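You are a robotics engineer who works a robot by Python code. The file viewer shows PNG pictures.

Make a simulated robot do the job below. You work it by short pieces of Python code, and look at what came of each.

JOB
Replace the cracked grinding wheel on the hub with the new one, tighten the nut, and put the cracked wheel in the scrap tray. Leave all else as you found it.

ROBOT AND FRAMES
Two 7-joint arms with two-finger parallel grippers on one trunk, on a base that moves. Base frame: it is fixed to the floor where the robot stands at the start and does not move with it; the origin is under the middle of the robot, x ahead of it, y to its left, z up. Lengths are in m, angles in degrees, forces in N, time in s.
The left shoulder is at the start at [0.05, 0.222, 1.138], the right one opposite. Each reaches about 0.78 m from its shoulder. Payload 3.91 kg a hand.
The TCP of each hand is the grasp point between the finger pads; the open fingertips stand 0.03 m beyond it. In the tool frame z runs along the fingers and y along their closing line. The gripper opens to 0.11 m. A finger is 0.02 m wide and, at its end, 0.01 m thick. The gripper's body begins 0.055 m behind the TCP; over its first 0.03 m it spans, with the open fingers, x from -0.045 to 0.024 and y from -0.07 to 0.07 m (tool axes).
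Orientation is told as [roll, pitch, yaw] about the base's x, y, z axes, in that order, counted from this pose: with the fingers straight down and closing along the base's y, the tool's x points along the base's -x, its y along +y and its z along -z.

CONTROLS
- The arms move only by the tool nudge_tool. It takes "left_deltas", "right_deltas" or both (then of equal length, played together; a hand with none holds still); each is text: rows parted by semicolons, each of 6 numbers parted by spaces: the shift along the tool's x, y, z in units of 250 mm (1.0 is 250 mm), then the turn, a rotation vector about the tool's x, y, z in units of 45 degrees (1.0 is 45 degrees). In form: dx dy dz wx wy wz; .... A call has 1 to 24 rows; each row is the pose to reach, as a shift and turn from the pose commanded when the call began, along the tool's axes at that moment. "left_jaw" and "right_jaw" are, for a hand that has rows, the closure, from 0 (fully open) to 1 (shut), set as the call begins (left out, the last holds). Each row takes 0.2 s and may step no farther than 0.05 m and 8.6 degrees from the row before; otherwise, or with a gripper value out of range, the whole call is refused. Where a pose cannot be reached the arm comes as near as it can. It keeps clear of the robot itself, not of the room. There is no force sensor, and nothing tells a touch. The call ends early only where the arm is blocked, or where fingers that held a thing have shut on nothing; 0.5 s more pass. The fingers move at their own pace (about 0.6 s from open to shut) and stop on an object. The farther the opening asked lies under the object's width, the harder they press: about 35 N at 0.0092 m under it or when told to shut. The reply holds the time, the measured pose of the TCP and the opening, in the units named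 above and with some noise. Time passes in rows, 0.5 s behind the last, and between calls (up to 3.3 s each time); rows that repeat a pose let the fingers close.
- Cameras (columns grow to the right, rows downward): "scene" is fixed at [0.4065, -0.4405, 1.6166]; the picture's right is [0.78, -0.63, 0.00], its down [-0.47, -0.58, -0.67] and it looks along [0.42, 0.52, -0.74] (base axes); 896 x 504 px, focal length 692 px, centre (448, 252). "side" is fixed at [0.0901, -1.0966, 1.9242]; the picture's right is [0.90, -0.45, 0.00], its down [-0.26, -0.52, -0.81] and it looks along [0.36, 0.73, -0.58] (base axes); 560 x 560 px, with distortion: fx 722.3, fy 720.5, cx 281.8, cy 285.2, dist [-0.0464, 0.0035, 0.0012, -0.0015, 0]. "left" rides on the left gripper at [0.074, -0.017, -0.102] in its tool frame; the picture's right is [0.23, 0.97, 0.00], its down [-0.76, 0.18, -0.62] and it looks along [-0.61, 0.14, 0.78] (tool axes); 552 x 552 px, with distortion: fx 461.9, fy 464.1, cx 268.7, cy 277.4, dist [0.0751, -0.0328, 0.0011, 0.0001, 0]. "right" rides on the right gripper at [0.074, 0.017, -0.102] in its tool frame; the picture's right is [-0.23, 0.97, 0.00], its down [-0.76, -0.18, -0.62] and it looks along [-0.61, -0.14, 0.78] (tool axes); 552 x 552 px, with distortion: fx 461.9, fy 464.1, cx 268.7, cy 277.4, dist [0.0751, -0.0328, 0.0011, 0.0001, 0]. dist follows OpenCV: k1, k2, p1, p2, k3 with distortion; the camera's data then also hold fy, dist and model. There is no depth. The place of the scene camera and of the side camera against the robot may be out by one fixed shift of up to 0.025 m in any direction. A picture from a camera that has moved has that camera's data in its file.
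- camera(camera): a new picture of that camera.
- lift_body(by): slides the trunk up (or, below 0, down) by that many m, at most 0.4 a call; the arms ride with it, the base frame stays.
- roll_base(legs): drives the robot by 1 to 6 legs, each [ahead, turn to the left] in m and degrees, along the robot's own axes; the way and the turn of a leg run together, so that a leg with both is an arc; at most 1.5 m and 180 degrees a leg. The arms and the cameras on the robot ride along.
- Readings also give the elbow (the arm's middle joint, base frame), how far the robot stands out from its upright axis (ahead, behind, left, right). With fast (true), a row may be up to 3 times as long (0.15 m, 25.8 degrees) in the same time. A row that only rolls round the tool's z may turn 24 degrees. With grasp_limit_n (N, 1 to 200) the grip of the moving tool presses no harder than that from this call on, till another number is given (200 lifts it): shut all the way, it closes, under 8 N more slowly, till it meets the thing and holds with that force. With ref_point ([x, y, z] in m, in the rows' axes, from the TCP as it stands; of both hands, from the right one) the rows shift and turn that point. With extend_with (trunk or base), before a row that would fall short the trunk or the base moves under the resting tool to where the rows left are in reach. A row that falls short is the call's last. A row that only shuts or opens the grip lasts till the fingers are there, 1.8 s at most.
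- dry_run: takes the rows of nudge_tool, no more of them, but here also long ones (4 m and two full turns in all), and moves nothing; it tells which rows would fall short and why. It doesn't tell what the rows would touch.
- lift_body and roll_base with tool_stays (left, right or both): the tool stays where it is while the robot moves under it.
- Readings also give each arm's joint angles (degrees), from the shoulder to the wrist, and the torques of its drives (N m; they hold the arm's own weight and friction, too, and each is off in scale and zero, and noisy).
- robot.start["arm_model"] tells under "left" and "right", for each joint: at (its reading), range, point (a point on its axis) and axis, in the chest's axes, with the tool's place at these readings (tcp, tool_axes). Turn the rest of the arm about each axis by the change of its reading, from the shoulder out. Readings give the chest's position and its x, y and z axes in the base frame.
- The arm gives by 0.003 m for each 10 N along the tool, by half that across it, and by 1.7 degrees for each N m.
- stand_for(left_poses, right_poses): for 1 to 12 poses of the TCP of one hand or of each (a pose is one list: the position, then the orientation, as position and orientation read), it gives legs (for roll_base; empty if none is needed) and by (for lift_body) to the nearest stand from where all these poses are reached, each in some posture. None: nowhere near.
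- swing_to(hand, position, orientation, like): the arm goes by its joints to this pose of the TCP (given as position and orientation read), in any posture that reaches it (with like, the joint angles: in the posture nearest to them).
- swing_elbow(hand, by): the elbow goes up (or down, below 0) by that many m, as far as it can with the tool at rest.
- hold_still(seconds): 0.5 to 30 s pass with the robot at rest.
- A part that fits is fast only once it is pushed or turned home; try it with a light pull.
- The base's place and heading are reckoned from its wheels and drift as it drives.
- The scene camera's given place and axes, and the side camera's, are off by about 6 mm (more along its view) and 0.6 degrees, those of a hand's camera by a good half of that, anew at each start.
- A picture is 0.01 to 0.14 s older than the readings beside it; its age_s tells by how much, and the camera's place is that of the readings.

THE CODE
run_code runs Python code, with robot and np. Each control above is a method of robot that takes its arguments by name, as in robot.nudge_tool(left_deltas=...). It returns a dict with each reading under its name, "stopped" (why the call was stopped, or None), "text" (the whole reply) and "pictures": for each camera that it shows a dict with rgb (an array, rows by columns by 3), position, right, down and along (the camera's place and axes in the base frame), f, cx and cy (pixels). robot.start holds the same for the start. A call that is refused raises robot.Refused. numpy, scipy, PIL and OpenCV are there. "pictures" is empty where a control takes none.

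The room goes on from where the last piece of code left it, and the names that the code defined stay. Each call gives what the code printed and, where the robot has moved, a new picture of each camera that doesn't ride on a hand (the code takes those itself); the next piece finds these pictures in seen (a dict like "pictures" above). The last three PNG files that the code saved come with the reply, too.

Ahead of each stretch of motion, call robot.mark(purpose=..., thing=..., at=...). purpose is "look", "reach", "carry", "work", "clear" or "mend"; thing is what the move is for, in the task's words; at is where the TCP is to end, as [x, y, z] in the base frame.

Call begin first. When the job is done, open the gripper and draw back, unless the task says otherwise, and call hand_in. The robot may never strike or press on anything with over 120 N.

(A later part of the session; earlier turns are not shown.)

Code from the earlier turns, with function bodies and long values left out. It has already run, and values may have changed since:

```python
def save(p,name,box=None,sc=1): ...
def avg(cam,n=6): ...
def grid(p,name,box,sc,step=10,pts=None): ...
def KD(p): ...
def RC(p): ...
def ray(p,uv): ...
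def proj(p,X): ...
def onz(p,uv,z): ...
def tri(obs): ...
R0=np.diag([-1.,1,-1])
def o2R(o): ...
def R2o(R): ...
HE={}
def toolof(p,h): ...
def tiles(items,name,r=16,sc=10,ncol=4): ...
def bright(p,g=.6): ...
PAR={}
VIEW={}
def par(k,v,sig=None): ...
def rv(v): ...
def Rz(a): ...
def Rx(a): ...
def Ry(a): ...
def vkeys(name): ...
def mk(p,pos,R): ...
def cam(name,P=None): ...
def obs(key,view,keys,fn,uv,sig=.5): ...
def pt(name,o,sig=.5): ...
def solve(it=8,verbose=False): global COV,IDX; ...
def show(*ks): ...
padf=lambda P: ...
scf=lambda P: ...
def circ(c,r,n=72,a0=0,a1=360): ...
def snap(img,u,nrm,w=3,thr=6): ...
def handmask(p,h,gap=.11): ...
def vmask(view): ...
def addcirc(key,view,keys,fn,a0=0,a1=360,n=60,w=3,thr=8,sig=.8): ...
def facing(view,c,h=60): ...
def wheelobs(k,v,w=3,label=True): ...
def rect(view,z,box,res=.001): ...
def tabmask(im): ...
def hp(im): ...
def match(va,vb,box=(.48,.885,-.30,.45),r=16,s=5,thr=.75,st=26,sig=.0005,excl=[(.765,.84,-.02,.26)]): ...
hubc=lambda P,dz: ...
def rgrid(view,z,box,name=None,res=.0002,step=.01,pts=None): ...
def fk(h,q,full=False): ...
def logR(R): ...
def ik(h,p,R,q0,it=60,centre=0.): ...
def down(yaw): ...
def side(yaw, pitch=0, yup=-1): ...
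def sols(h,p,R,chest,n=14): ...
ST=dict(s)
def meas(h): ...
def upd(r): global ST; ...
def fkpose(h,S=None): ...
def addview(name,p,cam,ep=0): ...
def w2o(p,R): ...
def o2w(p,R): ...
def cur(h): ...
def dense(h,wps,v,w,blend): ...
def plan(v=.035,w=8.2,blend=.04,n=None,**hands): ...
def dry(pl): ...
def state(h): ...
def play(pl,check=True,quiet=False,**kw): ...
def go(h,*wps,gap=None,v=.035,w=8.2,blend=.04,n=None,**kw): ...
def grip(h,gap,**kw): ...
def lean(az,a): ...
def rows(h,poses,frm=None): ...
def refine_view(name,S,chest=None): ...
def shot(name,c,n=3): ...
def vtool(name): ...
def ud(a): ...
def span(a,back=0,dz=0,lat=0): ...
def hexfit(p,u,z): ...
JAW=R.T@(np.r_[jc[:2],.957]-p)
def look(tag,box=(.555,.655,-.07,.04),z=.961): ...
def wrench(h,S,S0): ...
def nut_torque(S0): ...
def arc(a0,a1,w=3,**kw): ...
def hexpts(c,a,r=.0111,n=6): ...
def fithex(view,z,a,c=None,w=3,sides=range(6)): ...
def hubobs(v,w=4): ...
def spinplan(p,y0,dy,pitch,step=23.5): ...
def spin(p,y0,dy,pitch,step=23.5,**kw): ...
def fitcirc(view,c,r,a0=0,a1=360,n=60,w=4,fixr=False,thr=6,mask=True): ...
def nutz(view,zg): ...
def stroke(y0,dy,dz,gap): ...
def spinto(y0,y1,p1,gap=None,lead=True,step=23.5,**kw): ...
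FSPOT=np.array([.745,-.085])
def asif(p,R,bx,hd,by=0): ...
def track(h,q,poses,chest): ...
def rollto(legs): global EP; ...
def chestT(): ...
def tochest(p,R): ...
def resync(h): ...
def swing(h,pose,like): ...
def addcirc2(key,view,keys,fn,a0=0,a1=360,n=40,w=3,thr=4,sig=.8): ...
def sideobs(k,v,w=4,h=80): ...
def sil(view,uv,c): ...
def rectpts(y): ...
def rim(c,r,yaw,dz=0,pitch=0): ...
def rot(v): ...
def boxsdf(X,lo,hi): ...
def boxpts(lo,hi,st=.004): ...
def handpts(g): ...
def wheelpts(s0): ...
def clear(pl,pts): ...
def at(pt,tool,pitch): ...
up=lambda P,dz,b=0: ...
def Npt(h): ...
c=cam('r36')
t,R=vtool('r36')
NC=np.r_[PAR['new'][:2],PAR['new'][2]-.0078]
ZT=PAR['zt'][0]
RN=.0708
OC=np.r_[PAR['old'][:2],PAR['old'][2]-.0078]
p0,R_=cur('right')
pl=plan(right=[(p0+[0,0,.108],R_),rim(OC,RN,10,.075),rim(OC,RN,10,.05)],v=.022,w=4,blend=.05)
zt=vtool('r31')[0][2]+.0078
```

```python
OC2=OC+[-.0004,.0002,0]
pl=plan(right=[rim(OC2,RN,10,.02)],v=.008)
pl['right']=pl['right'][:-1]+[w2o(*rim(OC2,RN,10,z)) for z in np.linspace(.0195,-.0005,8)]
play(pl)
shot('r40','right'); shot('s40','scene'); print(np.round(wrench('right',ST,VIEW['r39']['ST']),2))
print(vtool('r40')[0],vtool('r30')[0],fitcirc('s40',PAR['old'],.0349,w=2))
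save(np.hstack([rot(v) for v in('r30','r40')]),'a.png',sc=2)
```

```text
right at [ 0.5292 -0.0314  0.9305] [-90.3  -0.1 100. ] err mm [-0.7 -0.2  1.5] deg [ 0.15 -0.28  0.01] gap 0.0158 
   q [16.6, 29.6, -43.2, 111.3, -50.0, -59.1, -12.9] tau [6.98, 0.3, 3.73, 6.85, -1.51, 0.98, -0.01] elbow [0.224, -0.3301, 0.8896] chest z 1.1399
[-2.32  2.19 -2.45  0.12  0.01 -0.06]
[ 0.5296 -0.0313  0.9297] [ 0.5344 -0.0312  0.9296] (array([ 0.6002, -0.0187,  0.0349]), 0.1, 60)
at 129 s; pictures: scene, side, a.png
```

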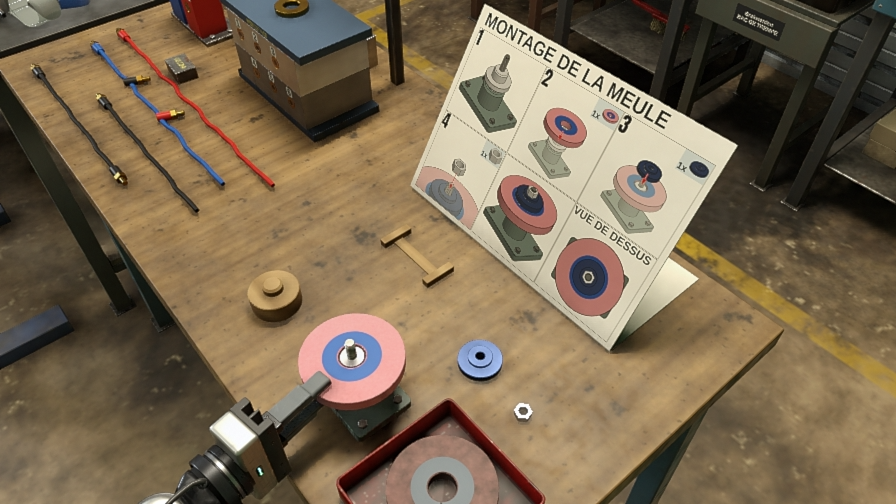

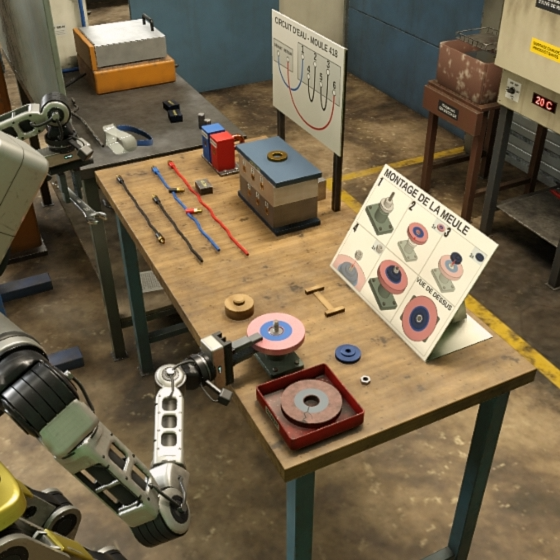

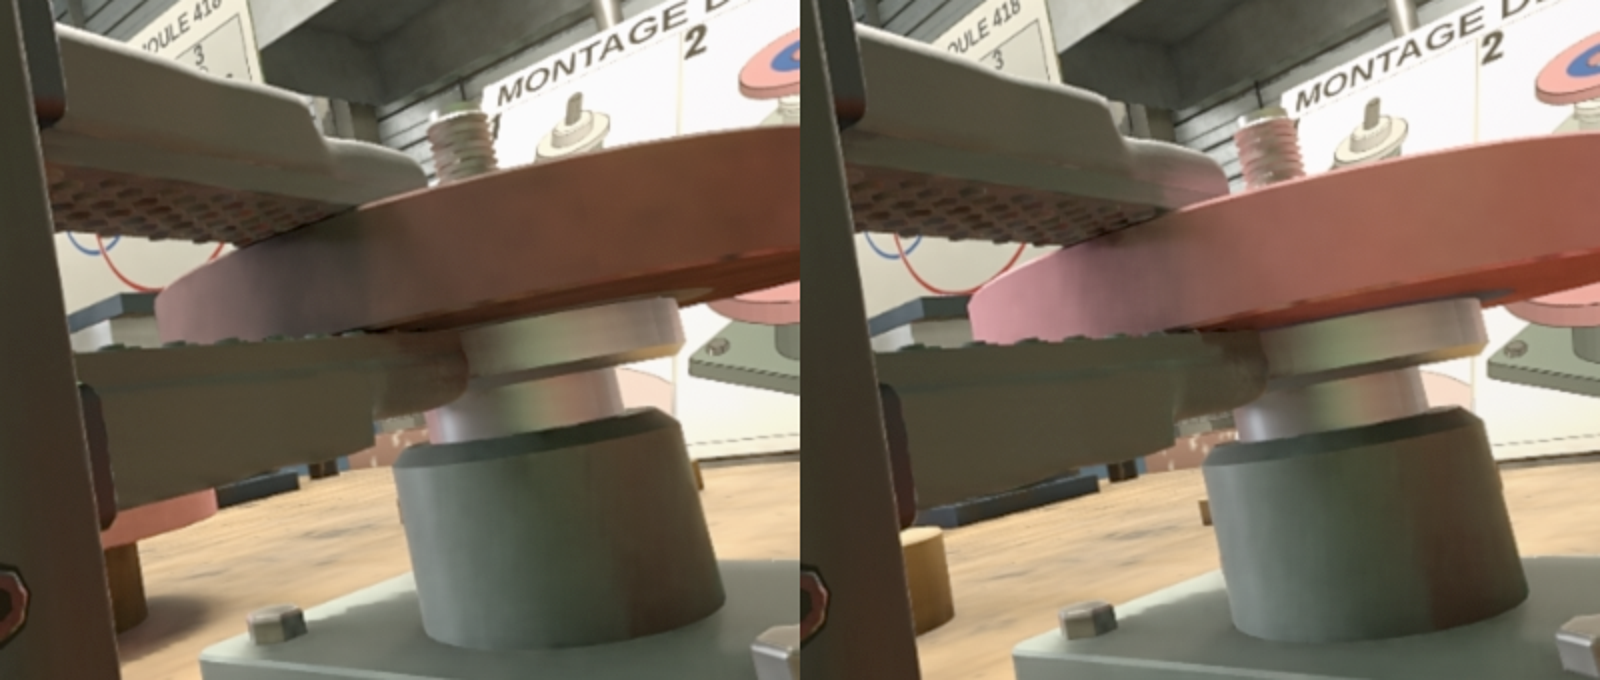

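```python
BK=rim(OC2,.15,10,.03)
robot.mark(purpose='clear',thing='new wheel',at=list(w2o(*BK)[0]))
grip('right',.04); shot('r41','right')
go('right',rim(OC2,.125,10,0),BK,v=.022,blend=.018)
shot('s41','scene',5); print(fitcirc('s41',PAR['old'],.0349,w=2),fitcirc('s41',PAR['old'],.0625,w=2))
c,A=chestT(); tgt=o2w(c+A@np.array([.53,-.13,-.07]),A@down(-25))
tgt=(tgt[0],down(R2o(tgt[1])[2]))
q,e,el=ik('right',*tochest(*tgt),[103,25,-90,70,-80,100,-110]); print(tgt[0],q,e)
q0=np.array(ST['right_joint angles'])
for t in np.linspace(0,1,9):
    P,T=fk('right',q0+(q-q0)*t); print('      ',np.round(A@P+c,3),np.round(A@T[:,2],2),'cam',np.round(A@(P+T@HE['right'][0])+c,2))
print('spanner jaw',cur('left')[0]+cur('left')[1]@JAW)
save(np.hstack([rot(v) for v in('r29','r41')]),'a.png',sc=2)
```

```text
right at [ 0.5293 -0.0313  0.9283] [-89.9   0.2  99.9] err mm [-0.6 -0.1 -0.7] deg [-0.21  0.06 -0.09] gap 0.0398 
   q [16.7, 29.6, -43.3, 111.3, -49.5, -59.3, -13.5] tau [6.7, 0.69, 4.02, 5.97, -1.16, 0.3, -0.18] elbow [0.2248, -0.3283, 0.8917] chest z 1.1399
right at [ 0.4528 -0.0445  0.9586] [-89.9   0.3  99.9] err mm [ 0.8  0.4 -0.9] deg [-0.31  0.05 -0.09] gap 0.0398 
   q [8.9, 32.2, -45.7, 128.8, -52.4, -69.3, -20.0] tau [5.09, 1.47, 3.72, 5.7, -1.09, 0.5, -0.06] elbow [0.1966, -0.3534, 0.8853] chest z 1.14
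(array([ 0.6002, -0.0187,  0.0349]), 0.11, 60) (array([ 0.5999, -0.0191,  0.0624]), 0.2, 60)
[0.5159 0.0219 1.07  ] [ 103.8457   23.6917  -89.6623   69.7542  -80.0436   99.8651 -108.0374] 2.3669396236672504e-07
       [ 0.451 -0.05   0.96 ] [ 0.99  0.17 -0.  ] cam [ 0.36 -0.14  0.94]
       [0.457 0.04  1.009] [0.83 0.5  0.23] cam [ 0.41 -0.08  1.  ]
       [0.436 0.118 1.041] [0.54 0.78 0.33] cam [ 0.42 -0.01  1.05]
       [0.407 0.173 1.046] [0.2  0.95 0.24] cam [0.42 0.05 1.09]
       [0.389 0.2   1.029] [-0.09  1.   -0.01] cam [0.4  0.1  1.11]
       [0.396 0.195 1.003] [-0.24  0.9  -0.36] cam [0.39 0.12 1.11]
       [0.43  0.158 0.991] [-0.23  0.68 -0.7 ] cam [0.4  0.12 1.11]
       [0.477 0.096 1.011] [-0.12  0.36 -0.92] cam [0.42 0.09 1.12]
       [0.516 0.016 1.07 ] [-0.  0. -1.] cam [0.44 0.04 1.17]
spanner jaw [0.3239 0.2942 1.1272]
at 131 s; pictures: scene, side, a.png
```

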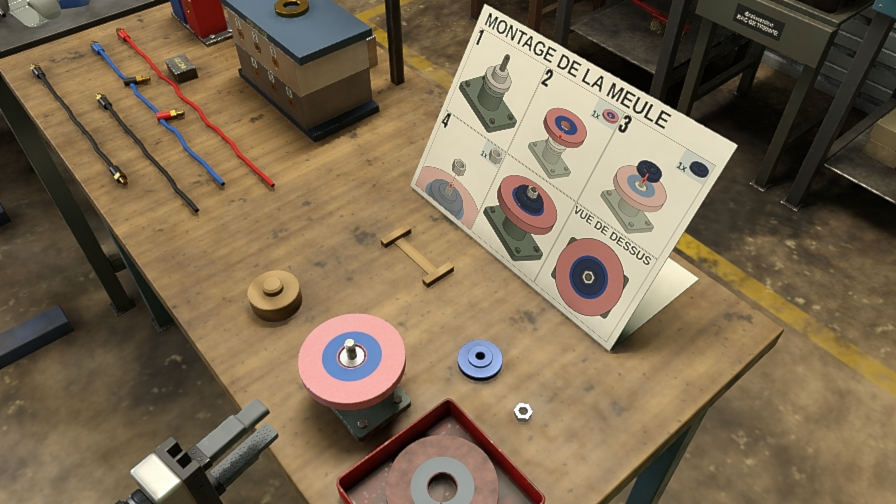

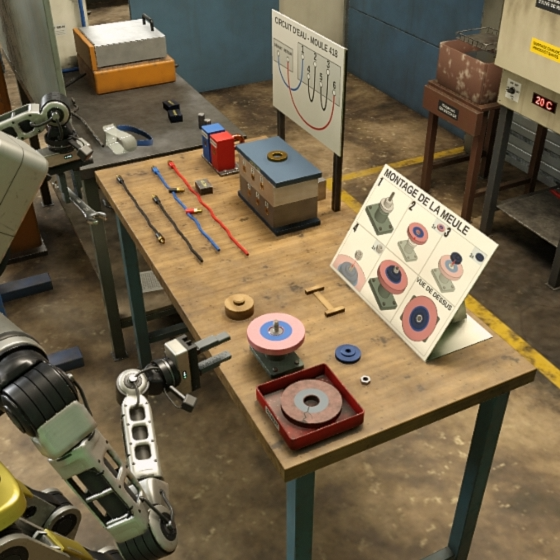

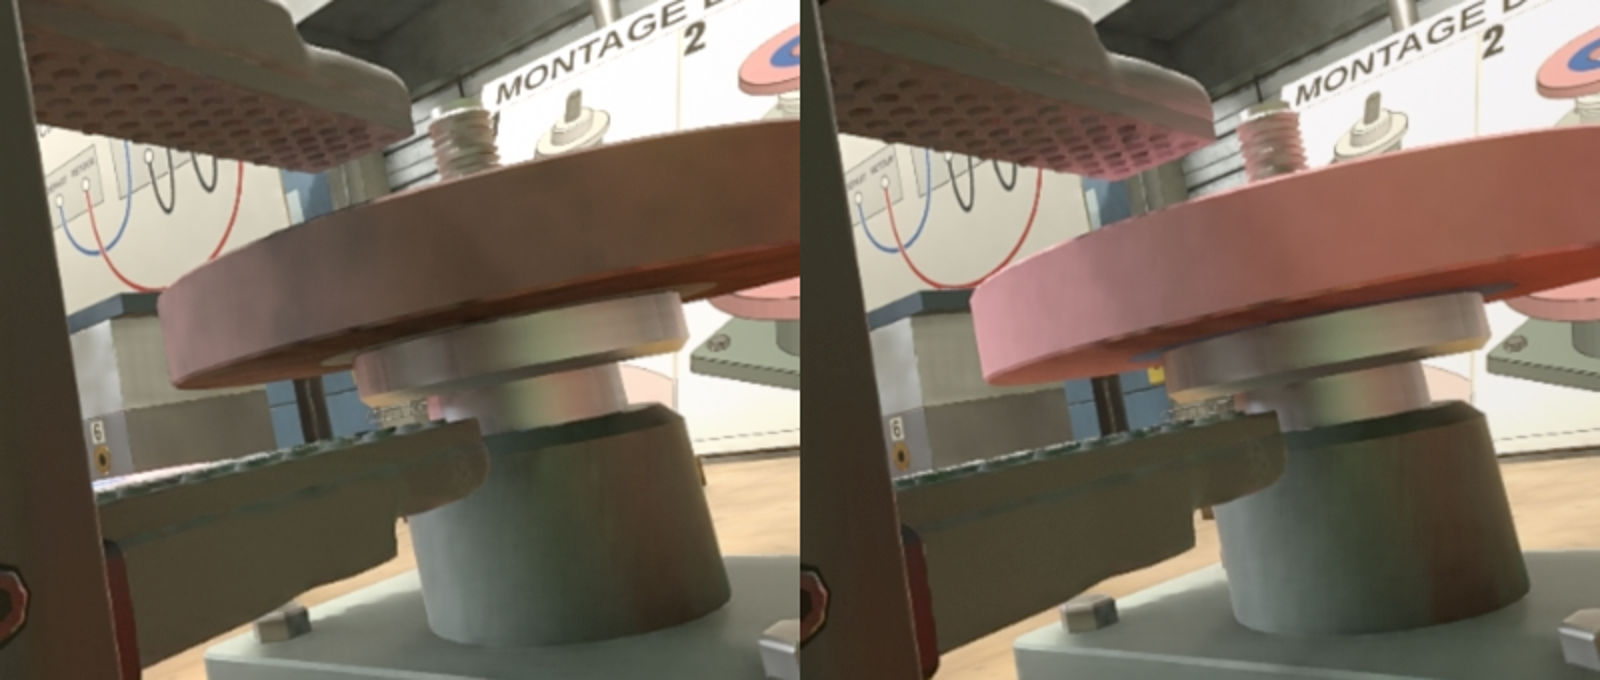

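```python
robot.mark(purpose='reach',thing='flange',at=list(w2o(np.r_[FSPOT,.892],R0)[0]))
swing('right',tgt,q)
shot('r42','right')
assert ST['right_position'][2]>1.06
rollto([[.23,-20]])
shot('r43','right'); shot('l43','left')
save(np.hstack([cam(v)['rgb'] for v in('r42','r43','l43')]),'b.png')
```

```text
None
right at [0.5167 0.0217 1.0706] [ 0.3  0.2 -4.9] err mm [ 0.8 -0.2  0.6] deg [0.32 0.17 0.17] gap 0.0398 
   q [102.7, 23.6, -87.6, 69.6, -81.3, 100.9, -108.0] tau [11.23, -0.08, 6.2, -0.16, 0.08, -0.03, -0.02] elbow [0.3874, -0.235, 1.2017] chest z 1.1397
clock: 137.3
left_position: [0.6586, 0.3205, 1.1487]
left_orientation: [-0.1, 0.0, 80.2]
left_finger_gap: 0.0187
left_joint angles: [123.6, 52.4, -101.3, 83.3, -71.5, 107.6, -68.3]
left_joint torques: [11.44, -3.74, 5.76, -1.37, 0.14, 0.07, 0.06]
left_elbow: [0.4172, 0.4465, 1.2438]
right_position: [0.7323, -0.1271, 1.07]
right_orientation: [0.3, -0.1, -24.6]
right_finger_gap: 0.0398
right_joint angles: [102.7, 23.8, -87.6, 70.1, -81.6, 100.7, -107.7]
right_joint torques: [11.71, -0.6, 6.16, -0.37, 0.08, 0.12, -0.09]
right_elbow: [0.5259, -0.3223, 1.2012]
trunk travel left (down, up): [-0.382, 0.101]
robot x, y, heading: [0.2029, -0.0008, 0.3]
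stands out: [0.578, 0.293, 0.511, 0.388]
chest position: [0.2025, -0.0002, 1.1397]
chest axes: [[1.0, 0.0048, -0.0004], [-0.0048, 1.0, 0.0], [0.0004, 0.0, 1.0]]
at 137 s; pictures: scene, side, b.png
```

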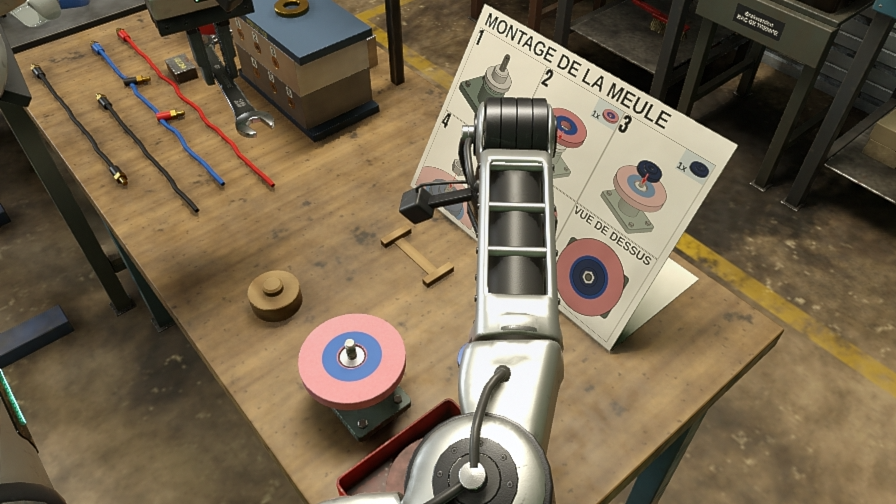

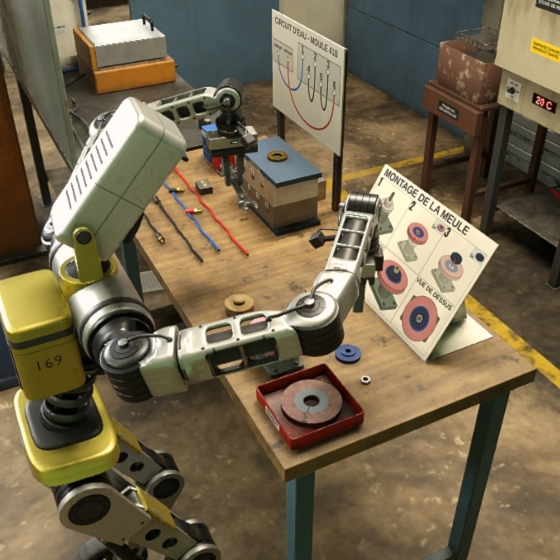

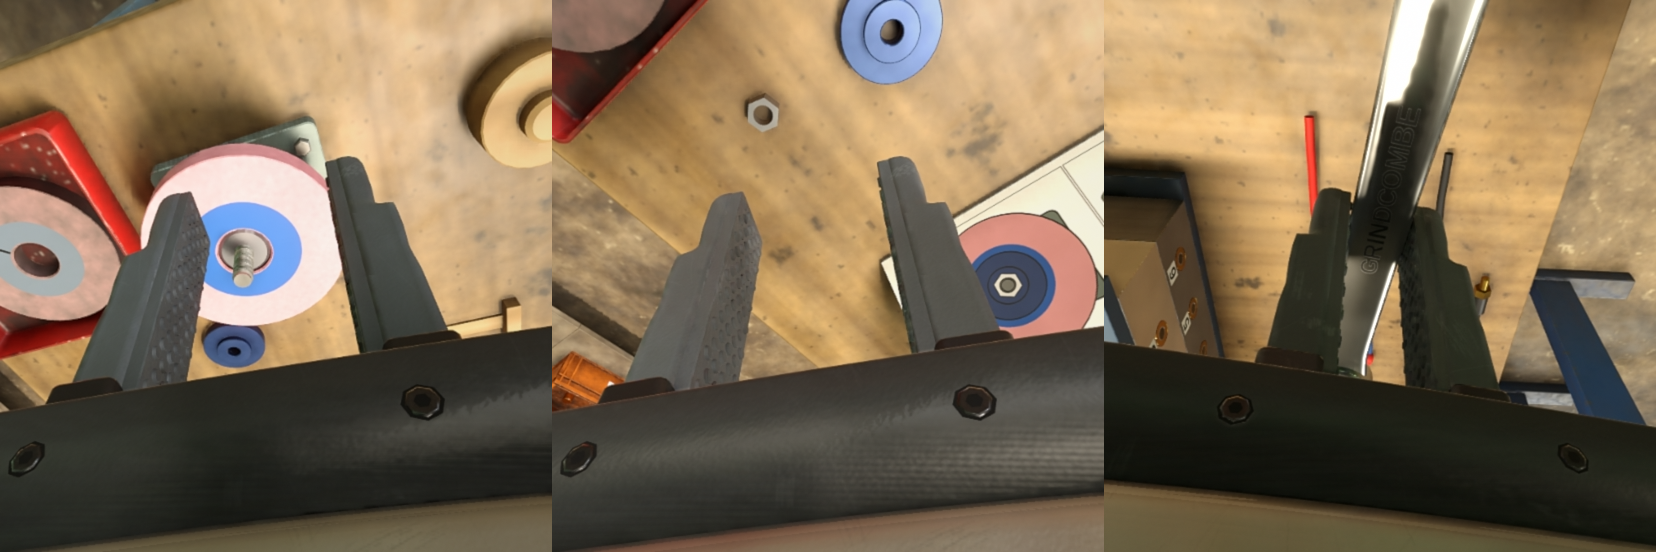

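```python
pt('nutp',{'r43':(211,115)},1.); solve(3); show('ep3')
EX=[(.71,.76,-.2,-.15),(.765,.84,.03,.19)]
for i in range(2):
    match('s41','r43',excl=EX,st=20,s=7); match('r26','r43',excl=EX,st=20,s=7); match('s41','l43',excl=EX,s=8,box=(.48,.885,.2,.6)); 
    if i==0: match('s41','l26',excl=EX,s=8,box=(.48,.885,.2,.6))
    solve(3)
show('ep1','ep3','zt','old','X_stud','X_nutp','c_right','pad'); ZT=PAR['zt'][0]
ff=fitcirc('r43',np.r_[FSPOT,ZT+.01],.0289); print(ff,fithex('r43',ZT+.011,13,c=PAR['X_nutp'][:2]))
print(vtool('r43')[0],cur('right')[0],R2o(vtool('r43')[1]),R2o(cur('right')[1])); print(vtool('l43')[0],cur('left')[0])
```

```text
cost 627.0 m 2810 n 453
ep3 [-0.0037  0.0014 -0.003 ] +- [0.0025 0.0021 0.0134]
s41 r43 23 [ 0.4618 -0.0504] [0.1536 0.1696]
r26 r43 8 [0.4441 0.1183] [0.082  0.0862]
s41 l43 32 [ 0.0048 -1.1941] [0.2926 0.2658]
s41 l26 32 [-0.1634 -0.3718] [0.3193 0.2157]
cost 654.9 m 3000 n 453
s41 r43 23 [ 0.0405 -0.0441] [0.1233 0.1227]
r26 r43 8 [-0.0788  0.0048] [0.0263 0.0638]
s41 l43 32 [-0.016  -0.0322] [0.2537 0.1554]
cost 653.1 m 3000 n 453
ep1 [-0.0028  0.0008 -0.0001] +- [0.0005 0.0005 0.0008]
ep3 [-0.0031  0.0007 -0.0016] +- [0.0006 0.0006 0.001 ]
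zt [0.8594] +- [0.0003]
old [ 0.6002 -0.0191  0.9373] +- [0.0005 0.0004 0.0003]
X_stud [ 0.6003 -0.019   0.9644] +- [0.0005 0.0004 0.0016]
X_nutp [ 0.7347 -0.1748  0.8693] +- [0.0008 0.0007 0.0014]
c_right [ 0.0015 -0.0005  0.005   0.0068 -0.0003 -0.0009] +- [0.0001 0.0003 0.0003 0.0006 0.0007 0.0006]
pad [0.0097 0.0001 0.0557 0.029 ] +- [0.0001 0.0002 0.0002 0.0005]
(array([ 0.7447, -0.0848,  0.0284]), 0.07, 39) (array([ 0.7346, -0.1746, 14.5008,  0.0095]), np.float64(0.05246561175473925))
[ 0.7295 -0.1269  1.0691] [ 0.7296 -0.1272  1.0693] [  0.2446  -0.1293 -24.7228] [  0.2325  -0.1392 -24.7156]
[0.6567 0.3214 1.1487] [0.6566 0.3216 1.1488]
at 137 s; pictures: none, as the robot has not moved
```

```python
FS=ff[0][:2]
robot.mark(purpose='reach',thing='flange',at=list(w2o(np.r_[FS,.8915],R0)[0]))
pl=plan(right=[(np.r_[FS,.97],down(5)),(np.r_[FS,.897],down(5))],v=.028,blend=.05); pl['right']+=[w2o(np.r_[FS,.8915],down(5))]
play(pl,right_jaw=1-.078/.11)
shot('r44','right'); grip('right',0); shot('r45','right')
def inhand(view,z,r,**kw):
    t,R=vtool(view); f=fitcirc(view,t+R@[0,0,z],r,**kw); return R.T@(np.r_[f[0][:2],t[2]-z]-t),f[0][2],f[1:]
for v in('r23','r25','r45'): print(v,inhand(v,.022,.0288,a0=-100,a1=120),inhand(v,.018,.0068))
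save(np.hstack([bright(cam(v))['rgb'][40:330,90:440] for v in('r23','r45')]),'b.png',sc=2.2)
```

```text
right at [ 0.7439 -0.0854  0.8918] [0.1 0.3 4.7] err mm [-0.8 -0.5  0.3] deg [ 0.07  0.31 -0.29] gap 0.0777 
   q [85.3, 16.6, -93.6, 64.6, -91.8, 83.8, -136.3] tau [12.02, 0.2, 5.84, 0.7, -0.02, 0.03, -0.03] elbow [0.5443, -0.29, 1.1176] chest z 1.1397
right at [ 0.7438 -0.0854  0.8917] [ 0.1 -0.1  4.7] err mm [-0.9 -0.5  0.2] deg [ 0.11 -0.09 -0.29] gap 0.0572 
   q [85.3, 16.8, -93.7, 65.1, -92.0, 83.6, -136.0] tau [12.33, -0.34, 6.06, 0.7, 0.2, 0.11, -0.08] elbow [0.5444, -0.2884, 1.1165] chest z 1.1397
r23 (array([-0.0007, -0.0002,  0.022 ]), np.float64(0.028518178865911372), (0.06, 37)) (array([-0.0013, -0.0003,  0.018 ]), np.float64(0.006879118249124949), (0.1, 60))
r25 (array([-0.    , -0.0002,  0.022 ]), np.float64(0.028686965490996027), (0.14, 60)) (array([-0.0008,  0.0001,  0.018 ]), np.float64(0.006572674666462027), (0.23, 60))
r45 (array([-0.0013,  0.0001,  0.022 ]), np.float64(0.028982256775547388), (0.1, 38)) (array([-0.0021,  0.0001,  0.018 ]), np.float64(0.00650851303971491), (0.23, 58))
at 141 s; pictures: scene, side, b.png
```

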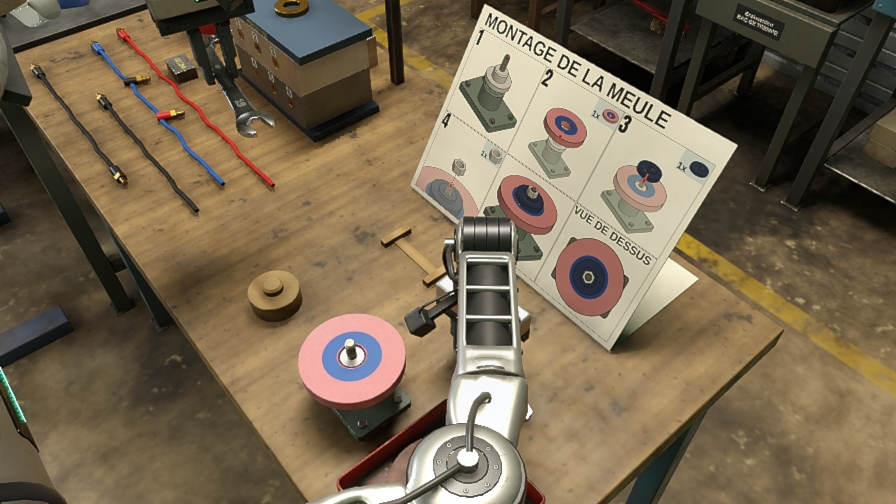

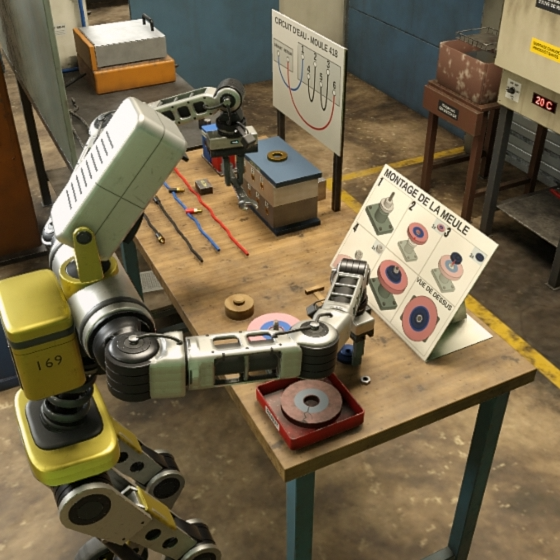

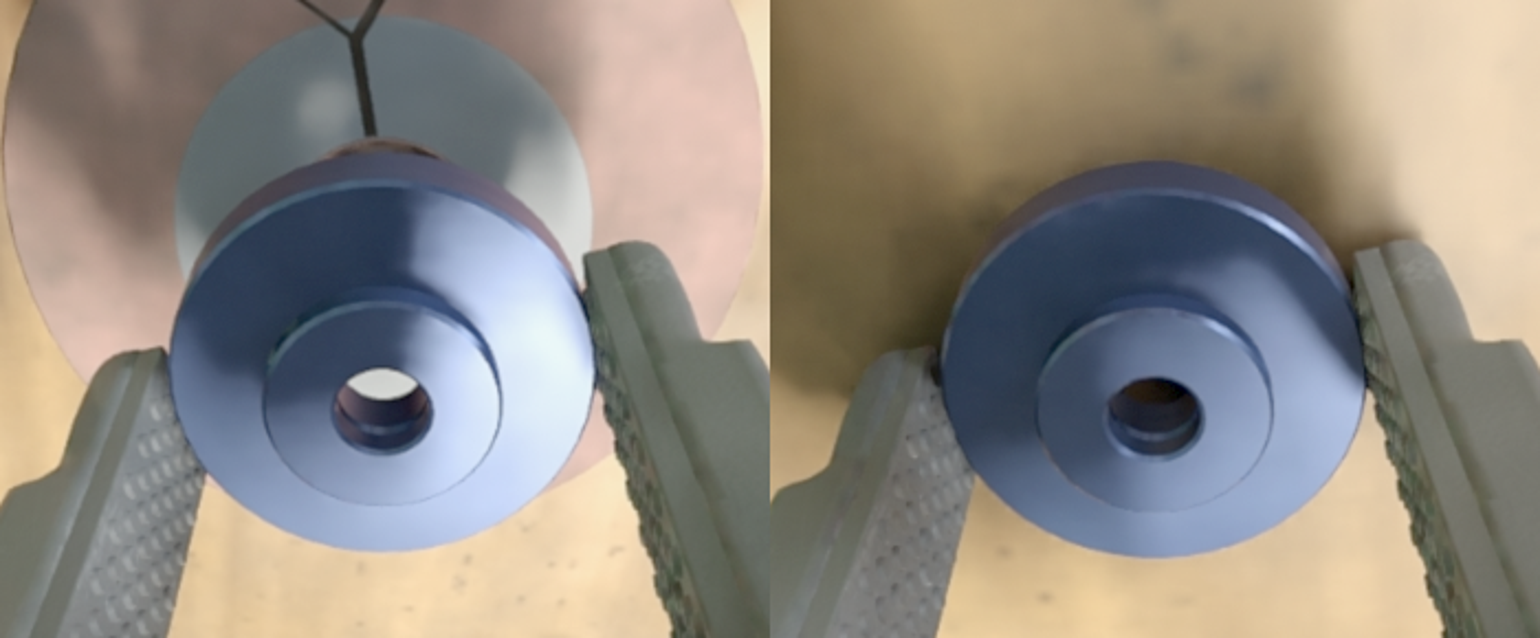

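```python
HUB=PAR['X_stud'][:2].copy(); ZW=PAR['old'][2]
FH=np.r_[HUB,ZW+.032]-down(20)@[-.0019,0,0]+[.0005,.0002,0]
robot.mark(purpose='carry',thing='flange',at=list(w2o(FH,R0)[0]))
go('right',(np.r_[FS,1.02],down(8)),(FH+[0,0,.056],down(20)),(FH+[0,0,.033],down(20)),blend=.045,v=.026)
c=shot('r46','right')
for v in('r23','r46'):
    t,R=vtool(v); f=fitcirc(v,np.r_[HUB,ZW],.0349,w=5,**facing(v,PAR['old'],85)); g=fitcirc(v,np.r_[HUB,ZW],.0625,w=5,**facing(v,PAR['old'],120))
    print(v,t,'label',R.T@(np.r_[f[0][:2],t[2]-.03]-t),f[0][2],f[1:],'rim',R.T@(np.r_[g[0][:2],t[2]-.03]-t),g[0][2],g[1:],'\n  flange',inhand(v,.022,.0288,a0=-100,a1=120,fixr=True),inhand(v,.018,.015,a0=-80,a1=120))
save(np.hstack([bright(cam(v))['rgb'][0:330,90:440] for v in('r23','r46')]),'b.png',sc=2.2)
```

```text
right at [ 0.5974 -0.0183  1.0016] [ 0.2  0.1 19.8] err mm [-1.6  1.2 -0.7] deg [ 0.15  0.16 -0.19] gap 0.0572 
   q [96.6, 19.5, -87.7, 100.5, -82.9, 93.2, -118.4] tau [10.21, -0.44, 7.25, -0.18, -0.06, -0.01, -0.02] elbow [0.5386, -0.2996, 1.1764] chest z 1.1396
r23 [ 0.6006 -0.0196  1.0045] label [ 0.0006 -0.      0.03  ] 0.03513268871949838 (0.06, 19) rim [0.0008 0.     0.03  ] 0.062437980858049275 (0.15, 10) 
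  flange (array([-0.0004, -0.0002,  0.022 ]), np.float64(0.028799933833617206), (0.08, 37)) (array([-0.0011, -0.0006,  0.018 ]), np.float64(0.01586459842682401), (0.15, 60))
r46 [ 0.5971 -0.019   1.0014] label [-0.0023 -0.0009  0.03  ] 0.0350142551323942 (0.05, 18) rim [-0.0018 -0.0007  0.03  ] 0.062036206219325936 (0.12, 11) 
  flange (array([-0.0016,  0.0002,  0.022 ]), np.float64(0.028800069279171895), (0.15, 37)) (array([-0.0021, -0.0005,  0.018 ]), np.float64(0.015850321914509337), (0.17, 60))
at 144 s; pictures: scene, side, b.png
```

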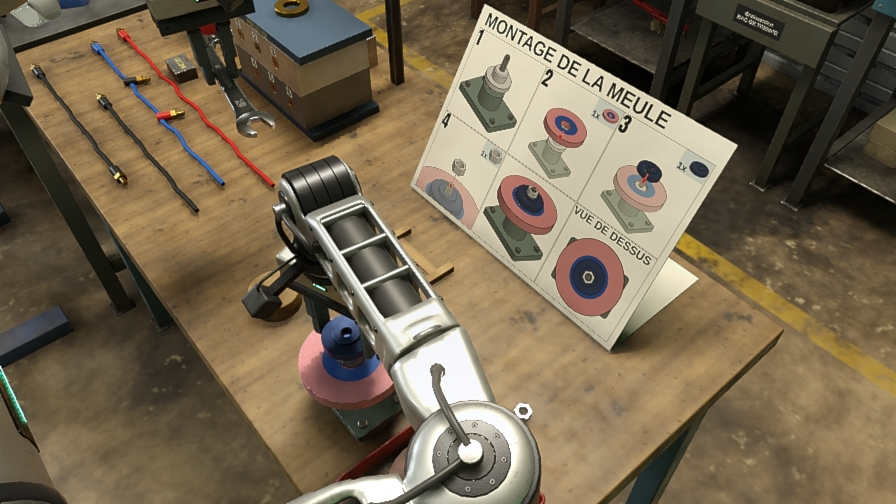

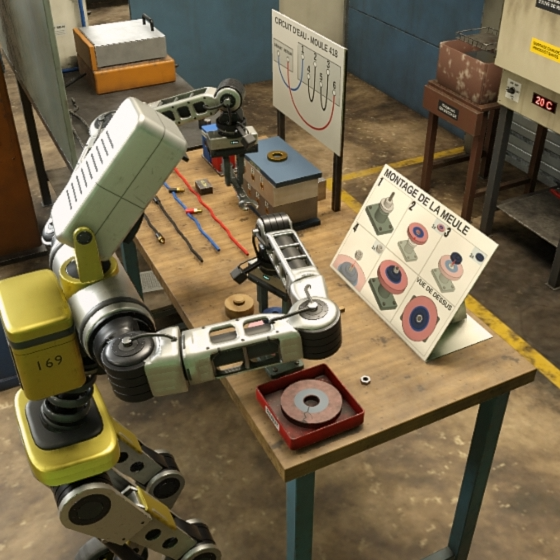

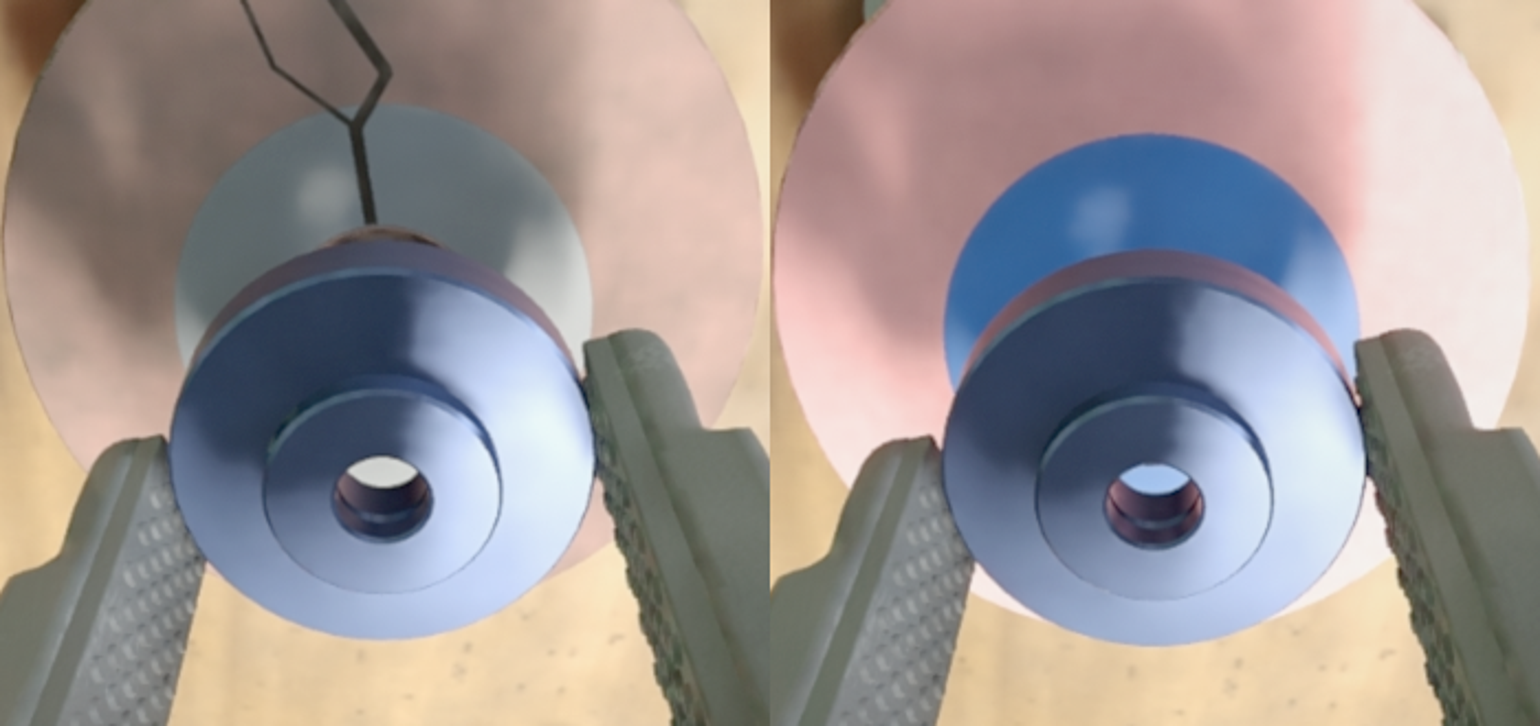

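```python
FH=FH+down(20)@[-.0011,-.0012,0]
pl={'right':[w2o(FH+[0,0,z],down(20)) for z in(.031,.0285,.026,.023,.019,.015,.011,.007,.004,.0015,0)]}
play(pl); shot('r47','right'); print(np.round(wrench('right',ST,VIEW['r46']['ST']),2))
save(np.hstack([bright(cam(v))['rgb'][0:330,90:440] for v in('r22','r47')]),'b.png',sc=2.2)
```

```text
right at [ 0.5986 -0.0189  0.9698] [ 0.2  0.1 19.9] err mm [-1.8  1.3  0.5] deg [ 0.15  0.16 -0.09] gap 0.0572 
   q [93.4, 19.7, -90.1, 100.9, -86.6, 90.3, -118.5] tau [10.54, 0.16, 7.4, -0.44, -0.05, 0.04, -0.1] elbow [0.5409, -0.302, 1.1557] chest z 1.1396
[ 0.84 -1.44  0.82  0.22  0.18  0.08]
at 147 s; pictures: scene, side, b.png
```

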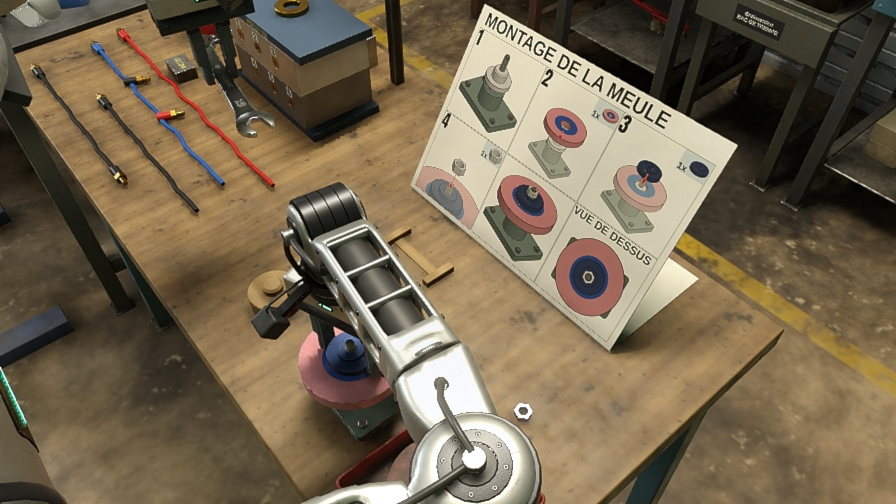

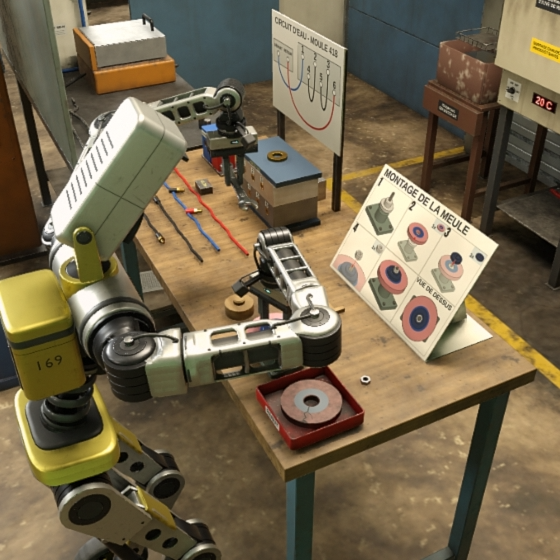

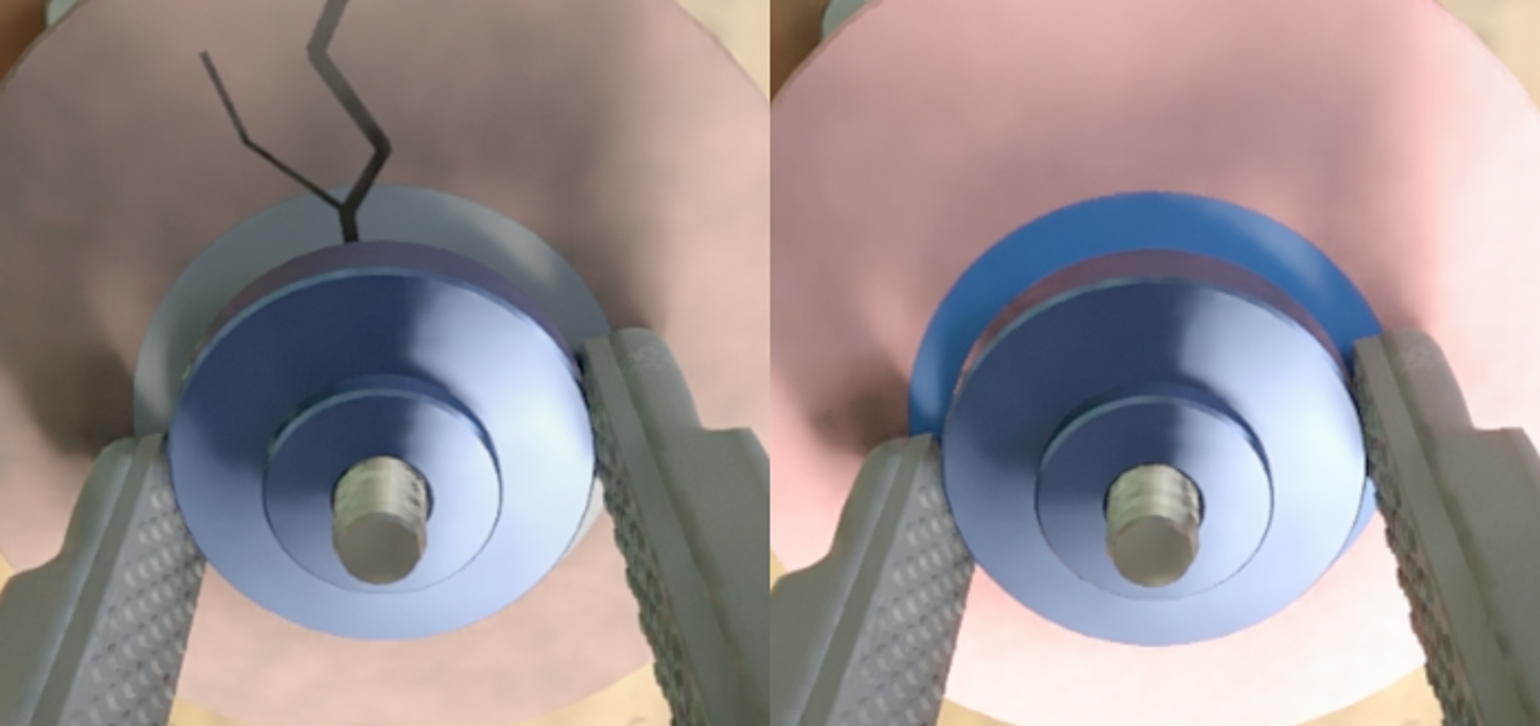

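```python
go('right',(FH-[0,0,.0017],down(20)),n=2); print(np.round(wrench('right',ST,VIEW['r46']['ST']),2))
robot.mark(purpose='clear',thing='flange',at=list(w2o(FH+[0,0,.05],R0)[0]))
grip('right',.072); shot('r48','right')
NS=np.array([.7346,-.1746])+[.0007,.0002]
robot.mark(purpose='reach',thing='nut',at=list(w2o(np.r_[NS,.8925],R0)[0]))
go('right',(FH+[0,0,.07],down(20)),(np.r_[NS,1.0],down(14.2)),(np.r_[NS,.915],down(14.2)),blend=.035,v=.03)
c=shot('r49','right'); t,R=vtool('r49'); hx=fithex('r49',ZT+.011,14,c=NS,w=6); print(hx,t,R2o(R))
save(np.hstack([bright(cam(v))['rgb'][0:330,90:440] for v in('r48','r49')]),'b.png',sc=2.2)
```

```text
right at [ 0.5986 -0.0188  0.9697] [ 0.2  0.1 19.9] err mm [-1.8  1.4  2.1] deg [ 0.15  0.16 -0.09] gap 0.0572 
   q [93.4, 19.7, -90.1, 100.8, -86.6, 90.3, -118.5] tau [10.39, -0.46, 6.77, -0.57, -0.11, 0.13, -0.09] elbow [0.5409, -0.302, 1.1557] chest z 1.1397
[ 1.9   0.89 -0.46 -0.33  0.33  0.07]
right at [ 0.6001 -0.0202  0.9675] [ 0.2  0.1 19.9] err mm [-0.3 -0.  -0.1] deg [ 0.15  0.16 -0.09] gap 0.0724 
   q [93.3, 19.6, -90.2, 100.8, -86.7, 90.3, -118.5] tau [9.63, 0.24, 6.73, 0.37, 0.05, 0.01, -0.06] elbow [0.5397, -0.2995, 1.1572] chest z 1.1396
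right at [ 0.735  -0.1737  0.9145] [-0.2 -0.1 14.3] err mm [-0.3  0.7 -0.5] deg [-0.17 -0.15  0.11] gap 0.0724 
   q [87.3, 31.5, -92.3, 75.4, -91.4, 85.9, -150.2] tau [11.59, 0.24, 6.45, 0.72, 0.01, 0.06, -0.01] elbow [0.5183, -0.359, 1.127] chest z 1.1396
(array([ 0.7341, -0.1747, 14.0265,  0.0095]), np.float64(0.0330850748685224)) [ 0.7348 -0.1734  0.9143] [-0.1612 -0.0525 14.3731]
at 151 s; pictures: scene, side, b.png
```

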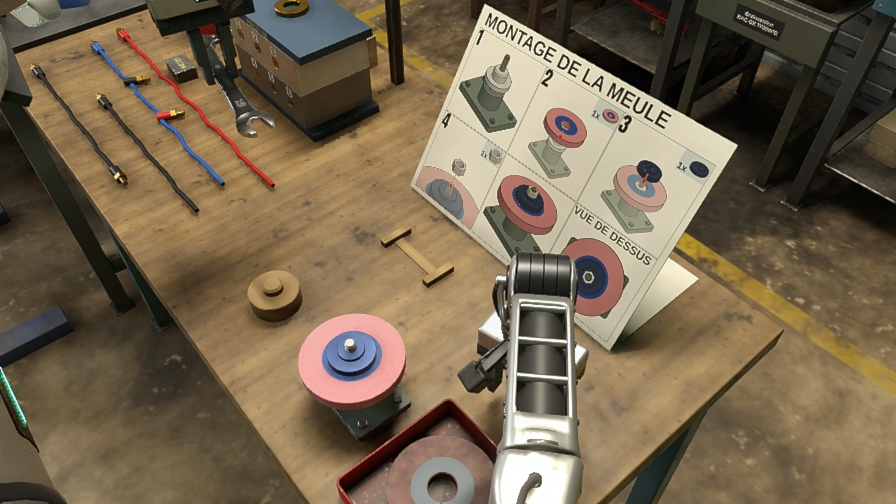

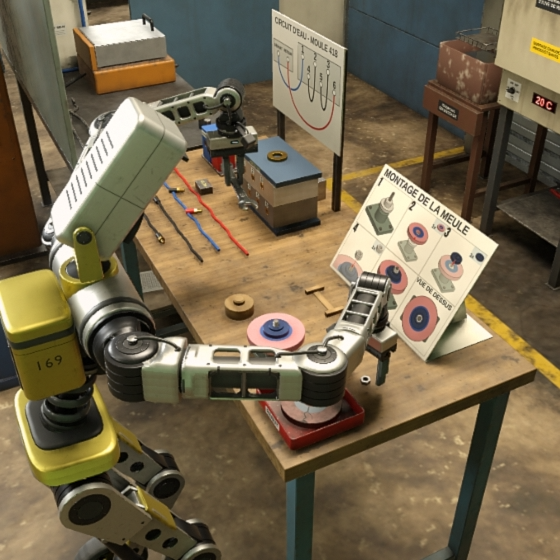

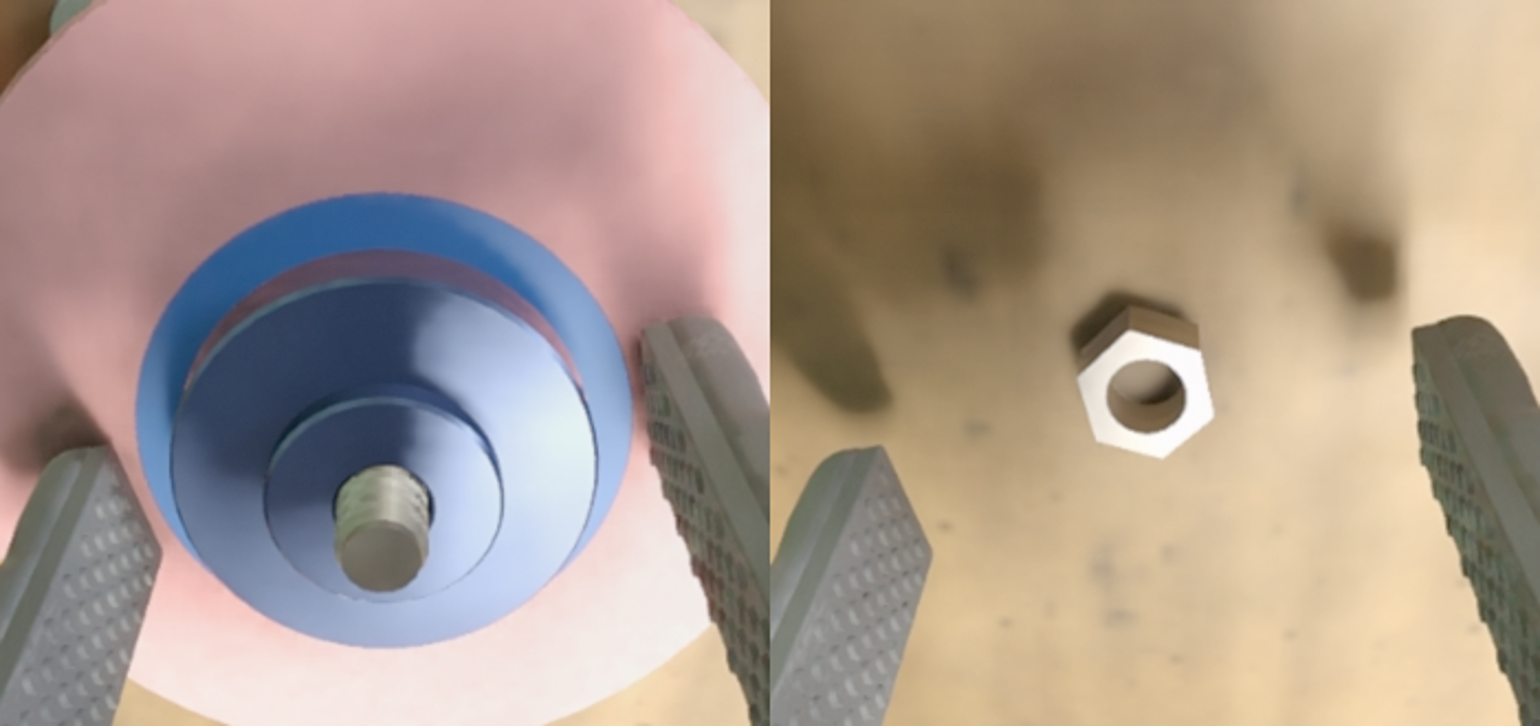

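```python
NS=NS+[-.0006,-.0012]
go('right',(np.r_[NS,.8925],down(13.9)),v=.011,gap=.036)
shot('r50','right'); grip('right',0); shot('r51','right')
for v in('r11','rn3','r50','r51'): print(v,inhand(v,.022,.0063,mask=False,w=3))
assert .017<ST['right_finger_gap']<.0195
NH=np.r_[HUB+[.0006,-.0006],ZW+.0276+.011+.022]
robot.mark(purpose='carry',thing='nut',at=list(w2o(NH-[0,0,.007],R0)[0]))
go('right',(np.r_[NS,1.02],down(20)),(NH+[0,0,.03],down(62)),(NH+[0,0,.004],down(66)),blend=.045,v=.028)
c=shot('r52','right')
def hubin(v):
    t,R=vtool(v); f=fitcirc(v,np.r_[HUB,ZW],.0349,w=5,fixr=True,**facing(v,PAR['old'],100)); g=fitcirc(v,np.r_[HUB,ZW+.01],.0288,w=4,fixr=True)
    print(v,t,'label',np.round(1e3*R.T@(np.r_[f[0][:2],t[2]-.03]-t),2),f[1:],'flange',np.round(1e3*R.T@(np.r_[g[0][:2],t[2]-.03]-t),2),g[1:])
for v in('r12','r18','r48','r52'): hubin(v)
print(inhand('r52',.022,.0063,mask=False,w=3))
save(np.hstack([bright(cam(v))['rgb'][50:280,150:380] for v in('r12','r52')]),'b.png',sc=3.4)
```

```text
right at [ 0.733  -0.176   0.8936] [-0.1  0.  13.8] err mm [-1.7 -0.4  1.1] deg [-0.1  -0.02 -0.09] gap 0.0363 
   q [85.2, 31.5, -93.0, 75.0, -92.7, 83.6, -150.0] tau [11.23, 0.28, 6.22, 0.81, -0.06, 0.01, -0.02] elbow [0.5148, -0.3618, 1.1156] chest z 1.1395
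right at [ 0.7331 -0.1761  0.8934] [-0.1  0.  13.8] err mm [-1.6 -0.5  0.9] deg [-0.1  -0.02 -0.09] gap 0.0182 
   q [85.1, 31.5, -93.0, 75.0, -92.7, 83.6, -150.0] tau [11.36, -0.54, 6.42, 0.5, 0.04, 0.1, -0.09] elbow [0.5148, -0.3618, 1.1156] chest z 1.1395
r11 (array([0.0005, 0.0002, 0.022 ]), np.float64(0.005975690425045185), (0.29, 52))
rn3 (array([-0.    , -0.0001,  0.022 ]), np.float64(0.006174451218649839), (0.16, 53))
r50 (array([0.0002, 0.0007, 0.022 ]), np.float64(0.006162801852416042), (0.03, 60))
r51 (array([-0.0003,  0.0001,  0.022 ]), np.float64(0.006178994553786046), (0.03, 60))
right at [ 0.601  -0.0178  1.0024] [ 0.1  0.2 65.8] err mm [0.1 1.8 0.5] deg [-0.14  0.17 -0.19] gap 0.0182 
   q [95.5, 19.1, -86.4, 99.6, -83.9, 94.6, -164.7] tau [9.77, -0.46, 6.66, -0.24, 0.03, 0.02, -0.13] elbow [0.5409, -0.3017, 1.1703] chest z 1.1392
r12 [ 0.5995 -0.0199  1.0015] label [-0.07 -0.56 30.  ] (0.06, 18) flange [-0.01 -0.64 30.  ] (0.24, 35)
r18 [ 0.5996 -0.0202  1.0008] label [-0.74  0.15 30.  ] (0.17, 18) flange [-1.64 -0.38 30.  ] (0.19, 32)
r48 [ 0.6    -0.0202  0.9677] label [-0.35  0.1  30.  ] (0.1, 16) flange [-0.55 -0.06 30.  ] (0.19, 55)
r52 [ 0.6007 -0.0187  1.0021] label [ 0.38  0.43 30.  ] (0.13, 20) flange [-0.04  0.27 30.  ] (0.34, 34)
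(array([-0.0003,  0.0002,  0.022 ]), np.float64(0.00611275977705694), (0.19, 59))
at 156 s; pictures: scene, side, b.png
```

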